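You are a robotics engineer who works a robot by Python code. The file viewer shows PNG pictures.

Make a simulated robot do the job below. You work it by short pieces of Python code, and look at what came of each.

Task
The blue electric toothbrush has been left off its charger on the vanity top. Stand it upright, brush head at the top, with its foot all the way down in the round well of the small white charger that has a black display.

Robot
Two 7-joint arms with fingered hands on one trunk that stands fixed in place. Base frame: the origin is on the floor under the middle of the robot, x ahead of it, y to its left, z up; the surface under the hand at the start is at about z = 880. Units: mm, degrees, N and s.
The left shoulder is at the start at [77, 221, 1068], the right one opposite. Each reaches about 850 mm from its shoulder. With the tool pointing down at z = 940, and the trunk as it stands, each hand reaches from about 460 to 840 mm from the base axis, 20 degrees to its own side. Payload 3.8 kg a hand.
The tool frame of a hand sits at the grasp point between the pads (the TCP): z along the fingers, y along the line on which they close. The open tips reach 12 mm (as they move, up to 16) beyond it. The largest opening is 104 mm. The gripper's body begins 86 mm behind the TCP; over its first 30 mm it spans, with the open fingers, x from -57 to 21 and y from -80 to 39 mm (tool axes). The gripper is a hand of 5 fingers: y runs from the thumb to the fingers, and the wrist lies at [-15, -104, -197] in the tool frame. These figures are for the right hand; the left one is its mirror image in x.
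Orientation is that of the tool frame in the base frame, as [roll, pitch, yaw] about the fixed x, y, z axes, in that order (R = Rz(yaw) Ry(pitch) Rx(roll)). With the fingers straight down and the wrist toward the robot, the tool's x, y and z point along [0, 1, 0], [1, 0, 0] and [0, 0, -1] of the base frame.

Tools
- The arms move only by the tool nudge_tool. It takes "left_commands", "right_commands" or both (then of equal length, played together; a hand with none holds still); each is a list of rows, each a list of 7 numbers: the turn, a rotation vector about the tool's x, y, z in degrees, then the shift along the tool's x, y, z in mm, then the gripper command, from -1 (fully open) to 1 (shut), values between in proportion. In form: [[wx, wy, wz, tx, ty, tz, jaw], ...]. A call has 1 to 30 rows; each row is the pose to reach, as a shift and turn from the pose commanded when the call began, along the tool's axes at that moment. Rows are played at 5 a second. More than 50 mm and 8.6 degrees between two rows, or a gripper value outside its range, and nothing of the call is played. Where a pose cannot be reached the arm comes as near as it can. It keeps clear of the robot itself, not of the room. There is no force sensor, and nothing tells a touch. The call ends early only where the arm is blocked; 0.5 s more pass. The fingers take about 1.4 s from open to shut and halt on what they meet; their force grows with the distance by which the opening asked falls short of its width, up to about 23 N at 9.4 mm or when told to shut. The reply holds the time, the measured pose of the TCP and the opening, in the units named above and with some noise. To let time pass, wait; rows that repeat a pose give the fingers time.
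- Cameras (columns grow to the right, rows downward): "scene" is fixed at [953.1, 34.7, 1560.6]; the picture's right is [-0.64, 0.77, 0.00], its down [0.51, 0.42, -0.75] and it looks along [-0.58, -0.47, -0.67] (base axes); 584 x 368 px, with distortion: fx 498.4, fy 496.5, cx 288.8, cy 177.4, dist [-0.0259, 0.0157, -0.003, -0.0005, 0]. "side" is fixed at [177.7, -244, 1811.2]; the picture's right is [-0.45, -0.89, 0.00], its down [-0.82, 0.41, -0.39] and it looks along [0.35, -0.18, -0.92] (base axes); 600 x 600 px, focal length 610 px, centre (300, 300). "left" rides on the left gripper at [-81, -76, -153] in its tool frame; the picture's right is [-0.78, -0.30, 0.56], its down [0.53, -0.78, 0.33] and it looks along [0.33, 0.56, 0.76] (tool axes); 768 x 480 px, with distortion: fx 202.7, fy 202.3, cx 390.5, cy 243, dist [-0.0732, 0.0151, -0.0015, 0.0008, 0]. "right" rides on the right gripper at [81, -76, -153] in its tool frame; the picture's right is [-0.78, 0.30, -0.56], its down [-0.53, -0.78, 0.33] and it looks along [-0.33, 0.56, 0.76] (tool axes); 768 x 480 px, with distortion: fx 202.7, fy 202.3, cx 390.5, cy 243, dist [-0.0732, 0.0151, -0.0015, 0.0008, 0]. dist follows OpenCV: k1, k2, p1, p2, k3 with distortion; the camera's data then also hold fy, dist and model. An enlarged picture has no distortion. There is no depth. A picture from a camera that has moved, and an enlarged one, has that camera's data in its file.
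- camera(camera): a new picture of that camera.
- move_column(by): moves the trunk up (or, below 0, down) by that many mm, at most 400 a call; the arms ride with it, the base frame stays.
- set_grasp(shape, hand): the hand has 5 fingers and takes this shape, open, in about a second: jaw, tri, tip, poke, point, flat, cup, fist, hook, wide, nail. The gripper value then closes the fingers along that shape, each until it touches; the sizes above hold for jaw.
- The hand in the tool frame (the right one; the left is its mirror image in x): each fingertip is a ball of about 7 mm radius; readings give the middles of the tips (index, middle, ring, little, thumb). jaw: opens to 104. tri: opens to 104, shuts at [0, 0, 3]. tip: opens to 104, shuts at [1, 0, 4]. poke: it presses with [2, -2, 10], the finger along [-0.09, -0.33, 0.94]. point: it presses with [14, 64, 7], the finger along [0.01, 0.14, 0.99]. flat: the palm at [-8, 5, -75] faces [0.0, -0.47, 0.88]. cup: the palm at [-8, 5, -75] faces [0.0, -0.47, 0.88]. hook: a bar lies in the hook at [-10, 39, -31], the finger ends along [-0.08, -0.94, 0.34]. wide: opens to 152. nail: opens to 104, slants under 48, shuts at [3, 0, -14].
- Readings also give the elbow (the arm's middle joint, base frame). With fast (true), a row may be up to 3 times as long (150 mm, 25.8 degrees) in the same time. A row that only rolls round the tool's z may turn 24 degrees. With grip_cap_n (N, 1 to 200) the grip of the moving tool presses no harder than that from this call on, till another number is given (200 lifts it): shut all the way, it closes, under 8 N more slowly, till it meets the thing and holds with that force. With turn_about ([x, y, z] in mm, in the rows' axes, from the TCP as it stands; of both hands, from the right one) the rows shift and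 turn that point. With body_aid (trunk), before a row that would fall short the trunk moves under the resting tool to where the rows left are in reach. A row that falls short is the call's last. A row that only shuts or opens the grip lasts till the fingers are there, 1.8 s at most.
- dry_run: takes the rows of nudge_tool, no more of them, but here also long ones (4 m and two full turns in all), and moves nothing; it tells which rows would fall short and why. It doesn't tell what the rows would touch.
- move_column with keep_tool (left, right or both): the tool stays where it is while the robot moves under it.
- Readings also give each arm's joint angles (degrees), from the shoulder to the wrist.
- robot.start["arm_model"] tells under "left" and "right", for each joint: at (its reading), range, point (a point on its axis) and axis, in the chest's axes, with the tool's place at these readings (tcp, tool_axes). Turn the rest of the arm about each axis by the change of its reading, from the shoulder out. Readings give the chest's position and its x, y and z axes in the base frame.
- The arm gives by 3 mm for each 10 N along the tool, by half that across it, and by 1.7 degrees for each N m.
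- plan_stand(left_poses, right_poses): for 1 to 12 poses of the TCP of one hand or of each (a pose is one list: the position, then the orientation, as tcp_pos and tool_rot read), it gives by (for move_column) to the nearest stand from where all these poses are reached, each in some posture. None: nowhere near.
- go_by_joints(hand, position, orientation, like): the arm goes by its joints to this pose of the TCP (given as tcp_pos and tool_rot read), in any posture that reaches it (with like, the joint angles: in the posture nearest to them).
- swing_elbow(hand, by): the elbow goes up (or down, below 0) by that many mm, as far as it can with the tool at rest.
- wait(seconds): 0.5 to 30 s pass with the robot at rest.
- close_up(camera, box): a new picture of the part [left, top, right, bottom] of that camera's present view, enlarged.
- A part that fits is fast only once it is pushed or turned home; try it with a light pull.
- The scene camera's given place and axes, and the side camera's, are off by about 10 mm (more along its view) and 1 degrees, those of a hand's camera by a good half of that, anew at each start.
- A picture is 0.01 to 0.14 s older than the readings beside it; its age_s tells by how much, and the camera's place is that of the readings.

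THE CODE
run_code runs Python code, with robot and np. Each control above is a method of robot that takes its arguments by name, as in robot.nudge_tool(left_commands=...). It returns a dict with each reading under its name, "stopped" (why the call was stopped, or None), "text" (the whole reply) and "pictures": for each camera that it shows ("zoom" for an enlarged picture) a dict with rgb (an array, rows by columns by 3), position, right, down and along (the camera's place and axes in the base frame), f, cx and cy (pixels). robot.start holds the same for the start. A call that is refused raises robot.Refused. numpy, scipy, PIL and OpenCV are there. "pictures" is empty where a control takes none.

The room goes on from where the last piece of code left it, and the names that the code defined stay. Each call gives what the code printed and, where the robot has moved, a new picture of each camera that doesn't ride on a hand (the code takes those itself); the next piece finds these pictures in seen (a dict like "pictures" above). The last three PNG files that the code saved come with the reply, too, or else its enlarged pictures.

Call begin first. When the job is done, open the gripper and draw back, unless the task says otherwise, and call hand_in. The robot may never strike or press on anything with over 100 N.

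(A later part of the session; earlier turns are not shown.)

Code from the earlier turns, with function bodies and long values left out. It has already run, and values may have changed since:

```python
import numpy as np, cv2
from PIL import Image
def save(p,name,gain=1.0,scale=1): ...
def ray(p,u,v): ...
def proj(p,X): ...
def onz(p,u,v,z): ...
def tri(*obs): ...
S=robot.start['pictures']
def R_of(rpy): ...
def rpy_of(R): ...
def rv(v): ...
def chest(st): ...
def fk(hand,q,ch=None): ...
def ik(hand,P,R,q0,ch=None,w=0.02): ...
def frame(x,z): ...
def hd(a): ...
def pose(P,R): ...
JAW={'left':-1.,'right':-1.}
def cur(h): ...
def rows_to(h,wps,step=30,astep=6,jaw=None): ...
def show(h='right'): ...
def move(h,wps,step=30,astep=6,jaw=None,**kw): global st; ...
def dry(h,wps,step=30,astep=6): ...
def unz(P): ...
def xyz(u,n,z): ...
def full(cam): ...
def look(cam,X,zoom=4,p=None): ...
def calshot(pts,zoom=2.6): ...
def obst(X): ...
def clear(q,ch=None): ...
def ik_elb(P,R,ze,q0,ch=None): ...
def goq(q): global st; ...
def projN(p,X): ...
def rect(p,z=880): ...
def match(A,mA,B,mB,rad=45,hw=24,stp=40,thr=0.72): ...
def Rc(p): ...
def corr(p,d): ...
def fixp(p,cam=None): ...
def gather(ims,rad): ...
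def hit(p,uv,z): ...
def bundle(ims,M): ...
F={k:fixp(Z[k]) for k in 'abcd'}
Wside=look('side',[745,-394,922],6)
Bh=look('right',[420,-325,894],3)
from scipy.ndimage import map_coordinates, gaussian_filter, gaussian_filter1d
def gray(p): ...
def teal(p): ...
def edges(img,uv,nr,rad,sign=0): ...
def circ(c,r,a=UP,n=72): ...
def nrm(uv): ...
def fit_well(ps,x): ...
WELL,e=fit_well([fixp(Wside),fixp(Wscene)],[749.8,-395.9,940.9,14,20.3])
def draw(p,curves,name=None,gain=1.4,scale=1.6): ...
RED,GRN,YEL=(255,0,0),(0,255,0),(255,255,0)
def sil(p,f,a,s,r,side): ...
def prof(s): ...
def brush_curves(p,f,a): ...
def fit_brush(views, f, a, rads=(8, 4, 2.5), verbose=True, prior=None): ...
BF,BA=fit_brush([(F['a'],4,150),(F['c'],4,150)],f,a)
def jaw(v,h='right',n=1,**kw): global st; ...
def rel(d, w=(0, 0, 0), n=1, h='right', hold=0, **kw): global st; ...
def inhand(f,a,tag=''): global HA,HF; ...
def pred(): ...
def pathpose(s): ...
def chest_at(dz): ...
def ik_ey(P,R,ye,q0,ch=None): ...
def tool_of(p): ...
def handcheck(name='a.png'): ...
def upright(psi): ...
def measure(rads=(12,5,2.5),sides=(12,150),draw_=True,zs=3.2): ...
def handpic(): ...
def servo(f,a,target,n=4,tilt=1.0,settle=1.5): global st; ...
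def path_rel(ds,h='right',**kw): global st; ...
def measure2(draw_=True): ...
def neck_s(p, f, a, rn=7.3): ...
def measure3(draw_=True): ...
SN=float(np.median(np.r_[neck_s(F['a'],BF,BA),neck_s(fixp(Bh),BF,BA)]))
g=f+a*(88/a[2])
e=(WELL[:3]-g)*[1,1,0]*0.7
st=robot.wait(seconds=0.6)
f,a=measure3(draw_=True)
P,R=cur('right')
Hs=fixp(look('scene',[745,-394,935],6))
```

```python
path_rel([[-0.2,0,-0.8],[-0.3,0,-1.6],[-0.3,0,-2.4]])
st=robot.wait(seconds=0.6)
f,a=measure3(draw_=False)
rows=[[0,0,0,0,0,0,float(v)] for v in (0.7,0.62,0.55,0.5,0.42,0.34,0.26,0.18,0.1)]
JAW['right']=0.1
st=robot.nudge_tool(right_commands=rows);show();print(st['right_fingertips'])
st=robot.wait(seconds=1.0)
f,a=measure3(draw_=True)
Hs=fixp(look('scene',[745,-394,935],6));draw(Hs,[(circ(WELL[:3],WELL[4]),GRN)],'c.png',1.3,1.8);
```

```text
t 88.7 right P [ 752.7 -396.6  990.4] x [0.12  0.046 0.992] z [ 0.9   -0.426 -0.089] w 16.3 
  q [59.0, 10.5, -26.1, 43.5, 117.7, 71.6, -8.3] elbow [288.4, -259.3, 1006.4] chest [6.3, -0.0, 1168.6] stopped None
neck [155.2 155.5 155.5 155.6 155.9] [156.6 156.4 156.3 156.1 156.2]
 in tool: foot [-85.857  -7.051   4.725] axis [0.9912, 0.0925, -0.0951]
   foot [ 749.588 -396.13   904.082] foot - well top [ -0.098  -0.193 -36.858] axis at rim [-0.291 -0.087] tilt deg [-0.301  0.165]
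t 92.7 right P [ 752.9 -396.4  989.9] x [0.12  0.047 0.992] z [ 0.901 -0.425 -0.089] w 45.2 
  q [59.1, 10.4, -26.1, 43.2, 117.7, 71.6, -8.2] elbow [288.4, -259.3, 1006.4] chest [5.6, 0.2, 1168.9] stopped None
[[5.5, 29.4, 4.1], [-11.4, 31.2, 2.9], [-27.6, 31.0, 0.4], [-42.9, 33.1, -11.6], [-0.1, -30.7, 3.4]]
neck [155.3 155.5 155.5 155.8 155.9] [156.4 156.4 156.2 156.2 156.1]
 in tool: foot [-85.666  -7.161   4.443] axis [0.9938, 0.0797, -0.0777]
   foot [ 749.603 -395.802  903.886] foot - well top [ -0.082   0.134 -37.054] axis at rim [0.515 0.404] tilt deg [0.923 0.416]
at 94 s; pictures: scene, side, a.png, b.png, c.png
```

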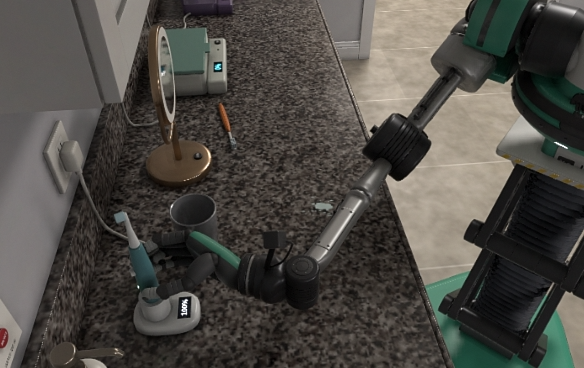

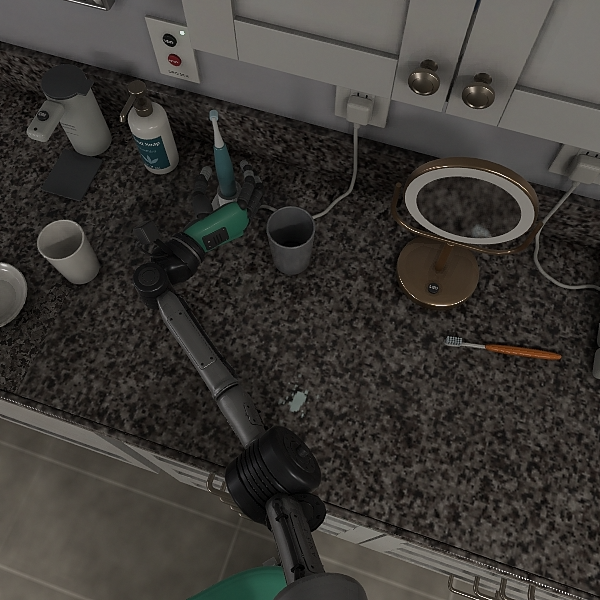

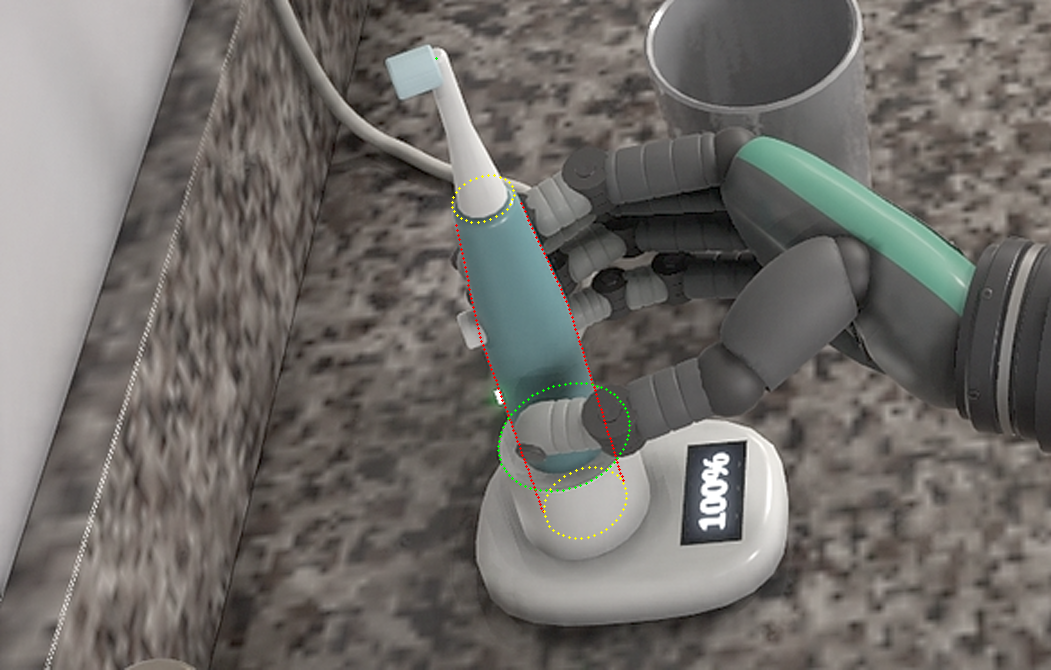

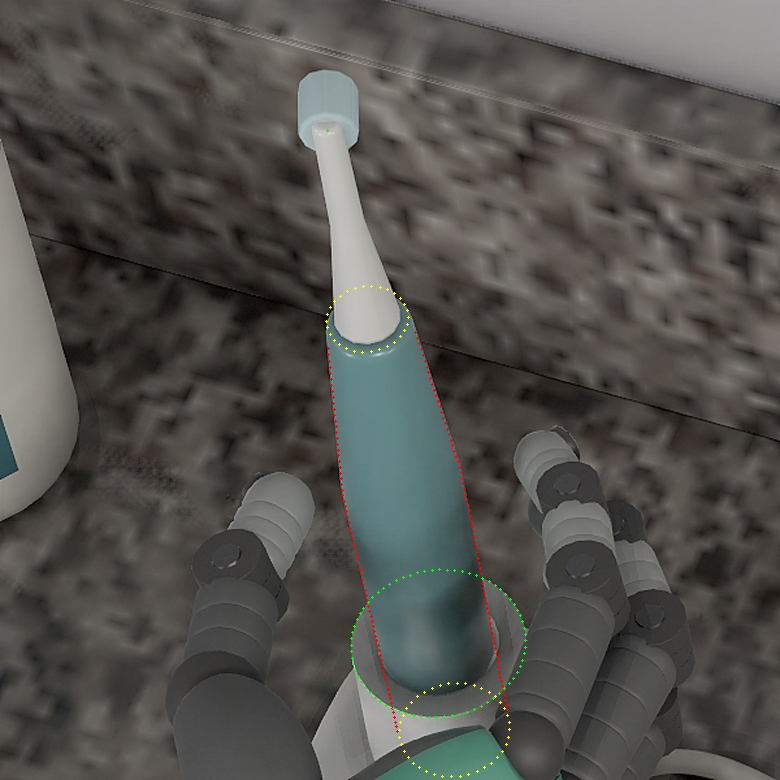

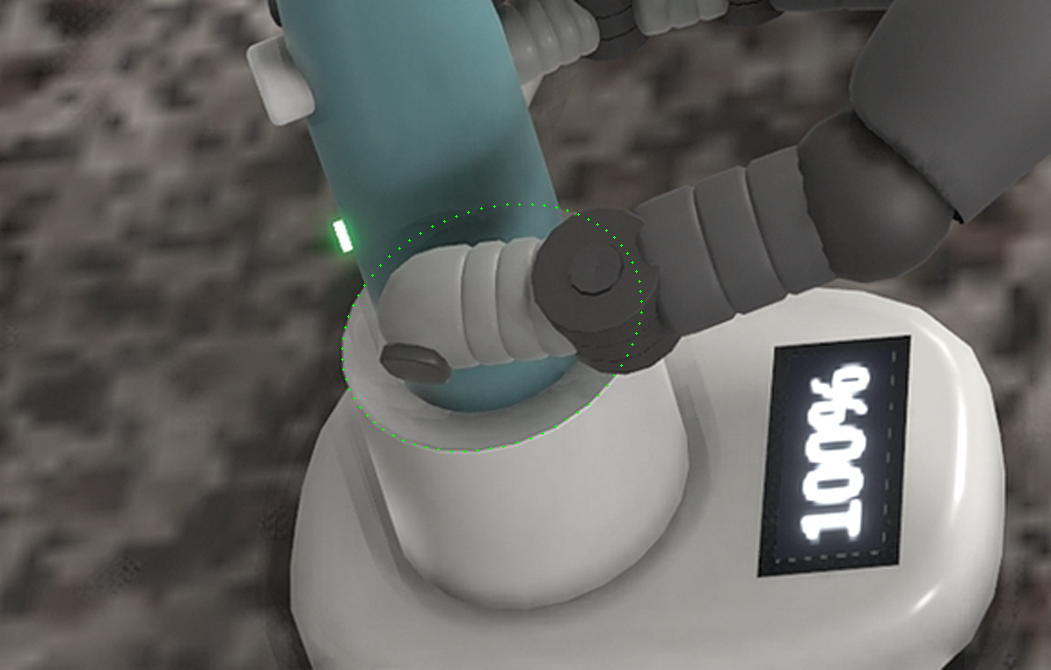

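```python
FB,AB=f.copy(),a.copy()
back=-hd(-27)
path_rel([back*2*k+[0,0,7*k] for k in range(1,11)]+[back*(20+10*k)+[0,0,70+2*k] for k in range(1,11)])
st=robot.wait(seconds=1.0)
inhand(FB,AB)
f,a=measure3(draw_=True)
```

```text
t 98.3 right P [ 643.9 -343.6 1077.9] x [0.12  0.046 0.992] z [ 0.9   -0.426 -0.089] w 45.3 
  q [42.9, 17.5, -25.8, 91.7, 122.6, 90.7, -33.6] elbow [231.1, -295.7, 949.9] chest [6.3, 0.1, 1167.7] stopped None
 in tool: foot [-162.424  -12.845  132.918] axis [0.9938, 0.0797, -0.0777]
neck [155.4 155.6 155.6 155.7 155.9] [156.5 156.3 156.3 156.1 156.2]
 in tool: foot [-162.269  -12.919  132.889] axis [0.9937, 0.0805, -0.0779]
   foot [ 749.626 -395.716  904.035] foot - well top [ -0.059   0.221 -36.905] axis at rim [0.516 0.464] tilt deg [0.894 0.378]
at 99 s; pictures: scene, side, a.png, b.png
```

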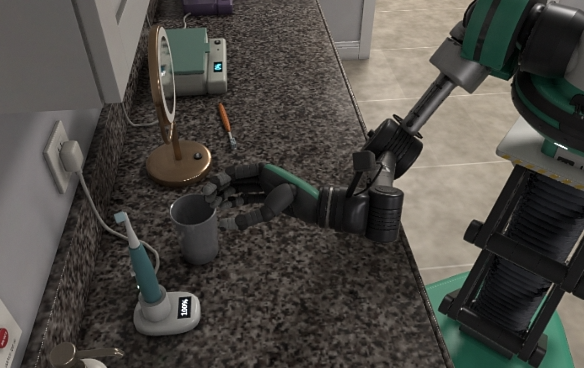

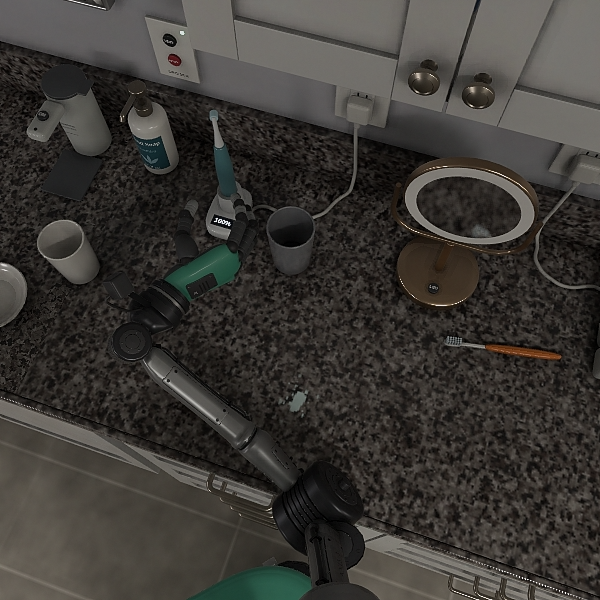

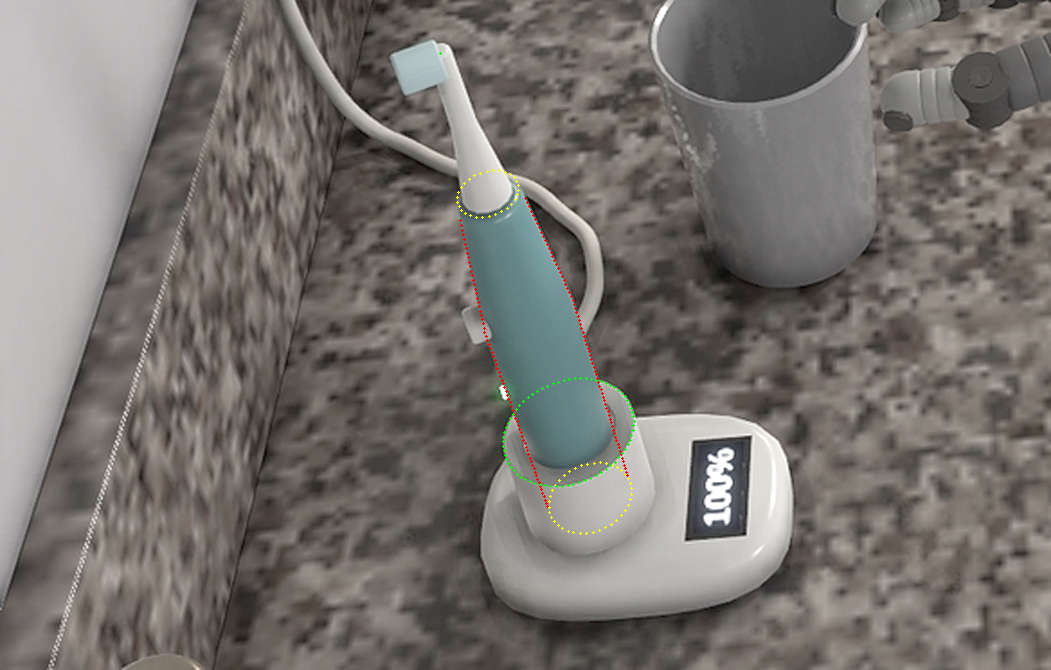

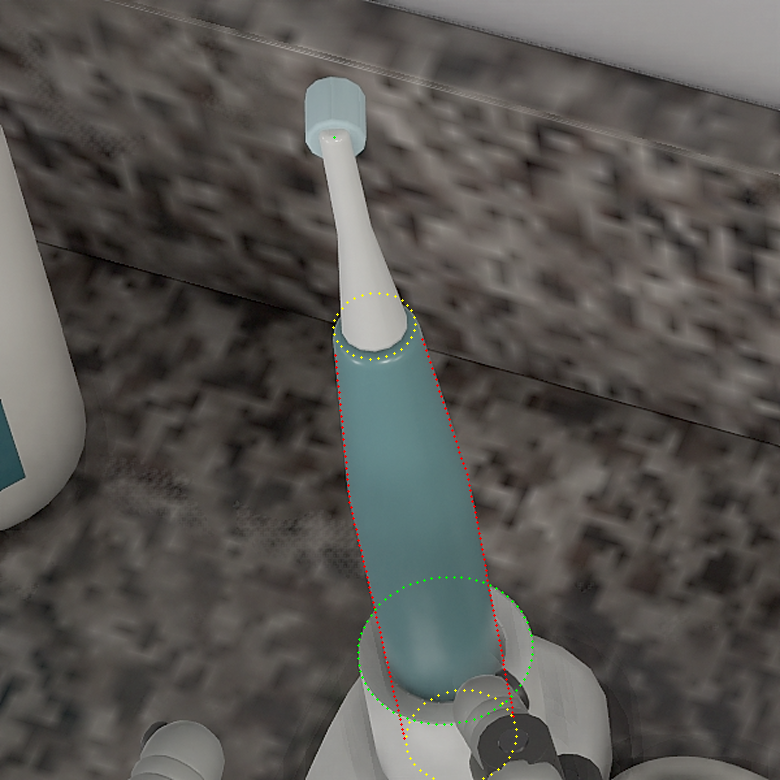

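```python
st=robot.move_column(by=90);show()
rel([-40,60,20],n=6)
jaw(-1)
st=robot.wait(seconds=3)
inhand(f,a);f,a=measure3(draw_=False)
# floor of the empty well, from the picture taken earlier
p=fixp(Wside);print('floor edge z', [round(float(min(np.arange(895,915,0.05),key=lambda z:abs(np.linalg.norm(onz(p,u/1.6,v/1.6,z)[:2]-WELL[:2])-WELL[3]))),1) for u,v in [(470,486),(485,483),(500,483)]])
print('base top z',[round(float(min(np.arange(895,915,0.05),key=lambda z:abs(np.linalg.norm(onz(p,u/1.6,v/1.6,z)[:2]-WELL[:2])-WELL[4]))),1) for u,v in [(490,648),(460,645)]])
print('well now',fit_well([fixp(look('side',[745,-394,935],6)),fixp(look('scene',[745,-394,935],6))],WELL)[0],'before',WELL)
save(look('scene',f+a*95,2.4),'a.png',1.4,1.8)
n1=full('side')['rgb'];n2=full('scene')['rgb']
g=lambda x:(255*(x.mean(2)/255)**0.6)
d1=np.dstack([g(S['side']['rgb']),g(n1),g(n1)]).astype(np.uint8);d2=np.dstack([g(S['scene']['rgb']),g(n2),g(n2)]).astype(np.uint8)
Image.fromarray(cv2.resize(d1,None,fx=1.5,fy=1.5)).save('b.png');Image.fromarray(cv2.resize(d2,None,fx=1.6,fy=1.6)).save('c.png')
```

```text
t 100.9 right P [ 644.9 -343.  1168.4] x [0.124 0.047 0.991] z [ 0.903 -0.42  -0.093] w 45.2 
  q [35.7, -9.2, 0.2, 85.0, 96.0, 66.5, -39.0] elbow [203.7, -174.4, 1033.8] chest [-16.2, 0.3, 1259.2] stopped None
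t 102.6 right P [ 604.1 -282.  1188.3] x [0.123 0.044 0.991] z [ 0.902 -0.422 -0.093] w 45.2 
  q [33.3, -3.0, -16.2, 94.2, 102.7, 83.4, -42.2] elbow [197.0, -197.8, 1021.9] chest [-16.9, -0.0, 1258.6] stopped None
jaw -1 w 96.7 [[5.7, 56.7, 3.3], [-10.9, 59.1, 3.4], [-27.7, 59.9, 0.0], [-43.4, 57.2, -19.0], [-0.3, -59.8, 0.6]] [605.5, -282.7, 1188.8] [134.8, -82.6, 20.5]
 in tool: foot [-270.103   16.99   203.449] axis [0.9937, 0.079, -0.0794]
neck [155.4 155.5 155.6 155.7 155.9] [156.5 156.3 156.3 156.2 156.2]
 in tool: foot [-270.104   16.984  203.433] axis [0.9937, 0.0791, -0.0794]
   foot [ 749.614 -395.704  904.035] foot - well top [ -0.071   0.232 -36.905] axis at rim [0.504 0.471] tilt deg [0.892 0.371]
floor edge z [903.4, 903.3, 902.9]
base top z [902.5, 902.3]
well now [ 749.708 -395.955  941.031   14.194   20.33 ] before [ 749.685 -395.937  940.94    14.069   20.357]
at 113 s; pictures: scene, side, a.png, b.png, c.png
```

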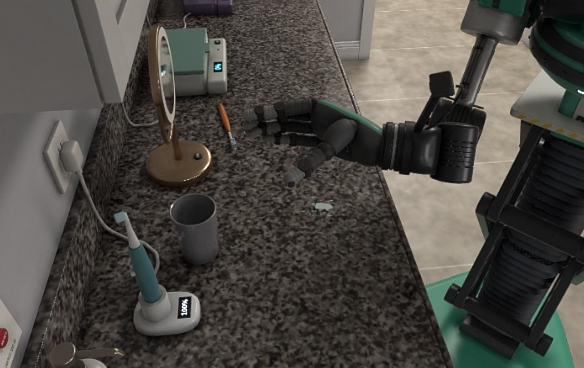

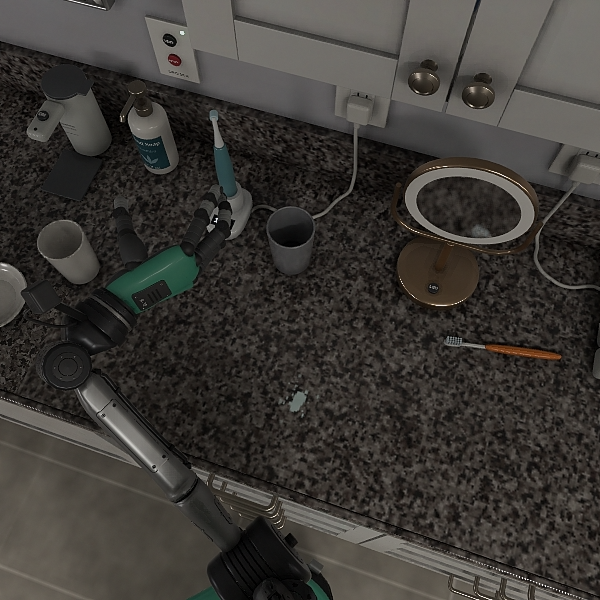

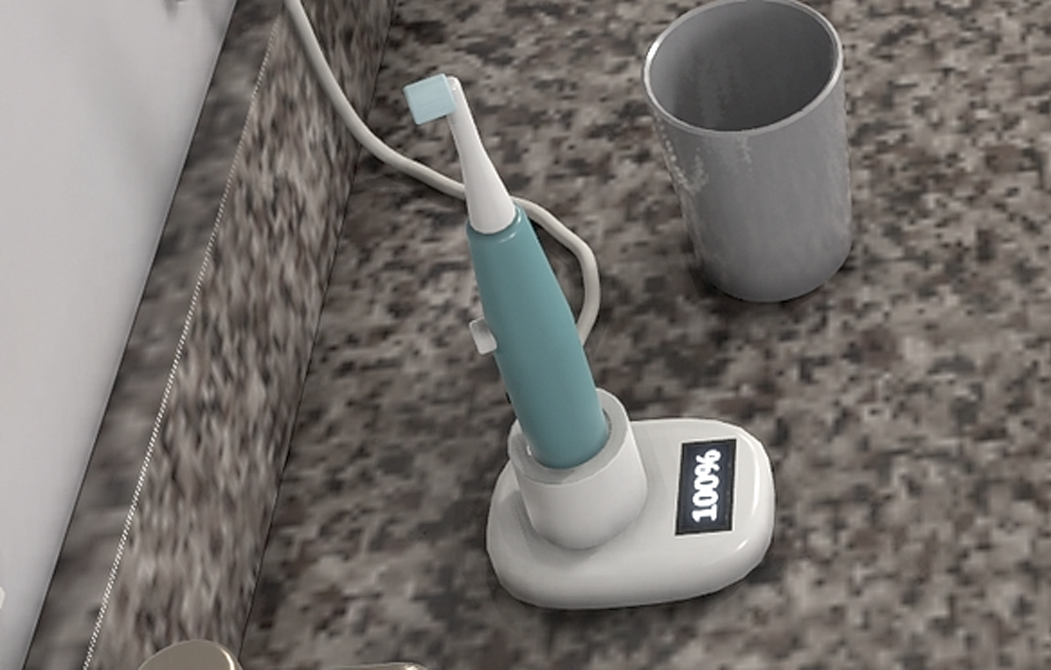

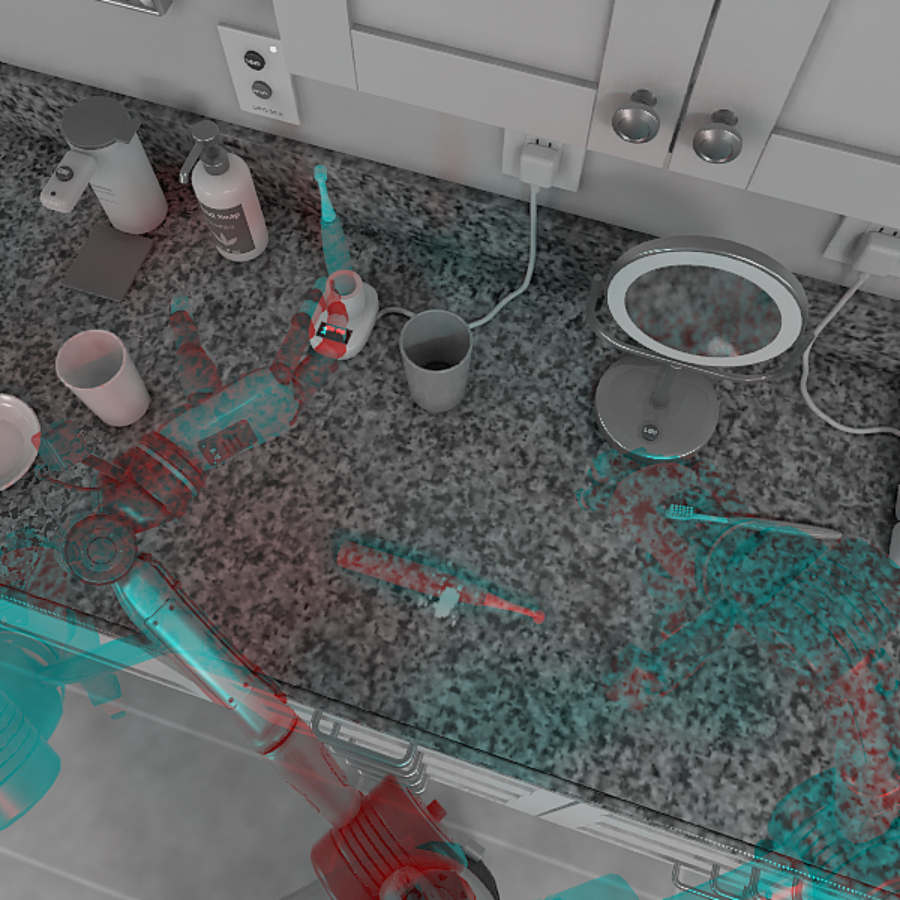

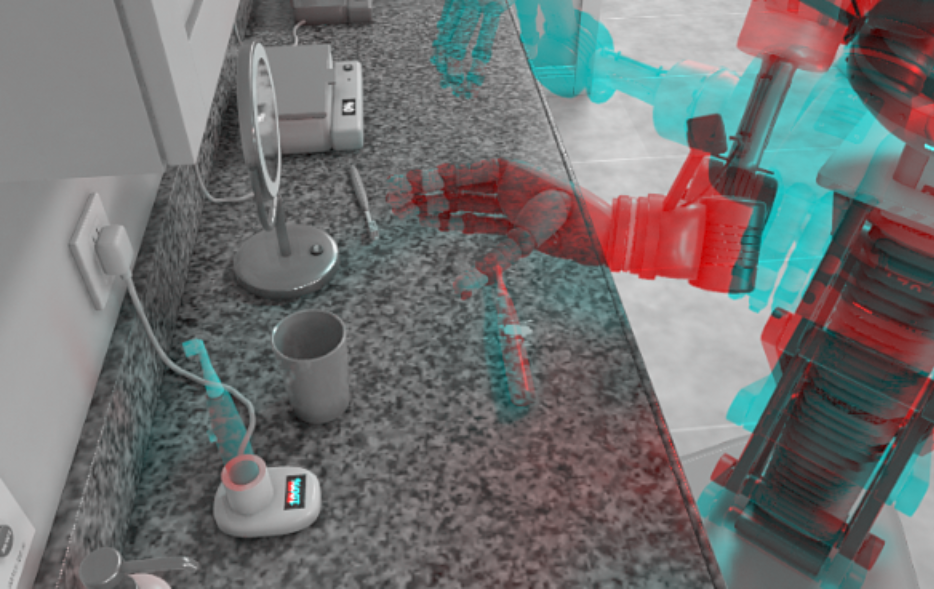

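```python
ims=[]
for k in range(4):
    st=robot.wait(seconds=1.3+0.4*k)
    z=robot.close_up(camera='scene',box=[60,205,270,338])['pictures']['zoom']['rgb'];ims.append(z[:,140:420])
Image.fromarray((255*(np.hstack(ims)/255)**0.75).astype(np.uint8)).save('a.png')
f,a=measure3(draw_=False);show();print(st['left_tcp_pos'],st['right_grip_width'])
```

```text
neck [155.4 155.5 155.6 155.6 155.8] [156.4 156.2 156.2 156.1 156.1]
 in tool: foot [-270.105   16.992  203.433] axis [0.9937, 0.0789, -0.0792]
   foot [ 749.61  -395.711  904.035] foot - well top [ -0.075   0.225 -36.905] axis at rim [0.508 0.466] tilt deg [0.905 0.374]
t 122.9 right P [ 605.5 -282.7 1188.8] x [0.121 0.045 0.992] z [ 0.903 -0.42  -0.091] w 96.7 
  q [33.3, -2.9, -16.1, 94.3, 102.8, 83.2, -42.3] elbow [197.0, -197.8, 1021.9] chest [-16.8, -0.0, 1258.6] stopped None
[399.9, 230.5, 1296.3] 96.7
at 123 s; pictures: scene, side, a.png
```

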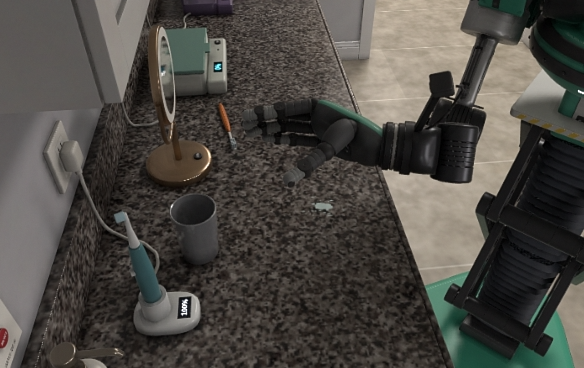

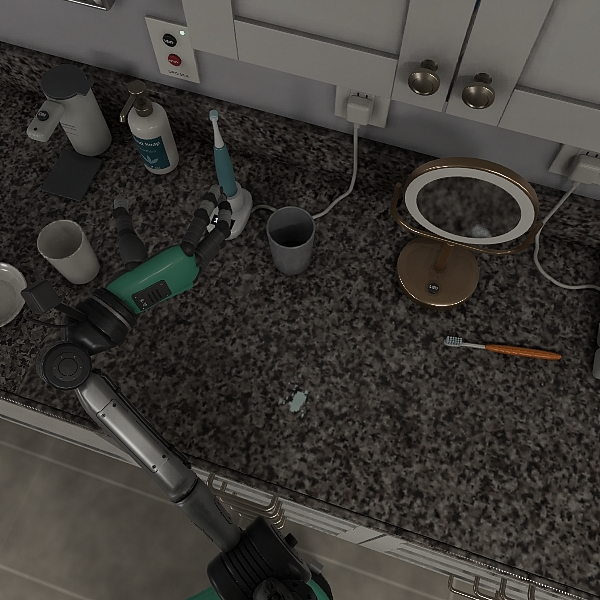

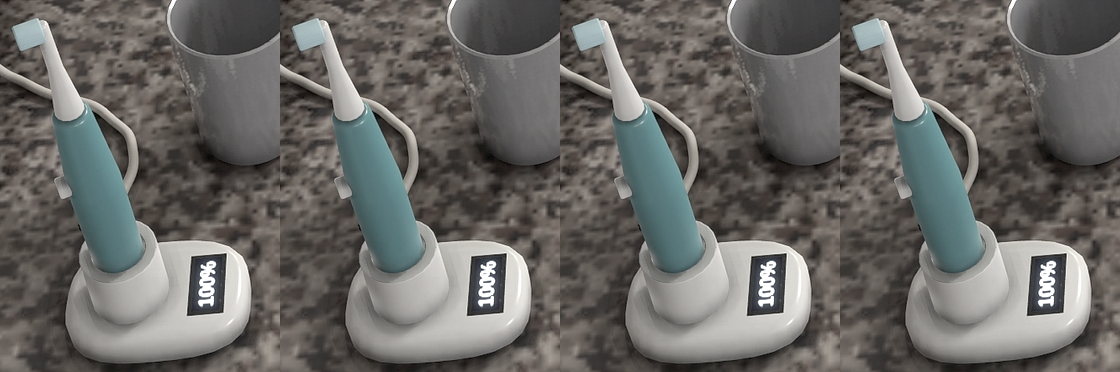

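Request:
hand_in()

```text
Handed in.
```

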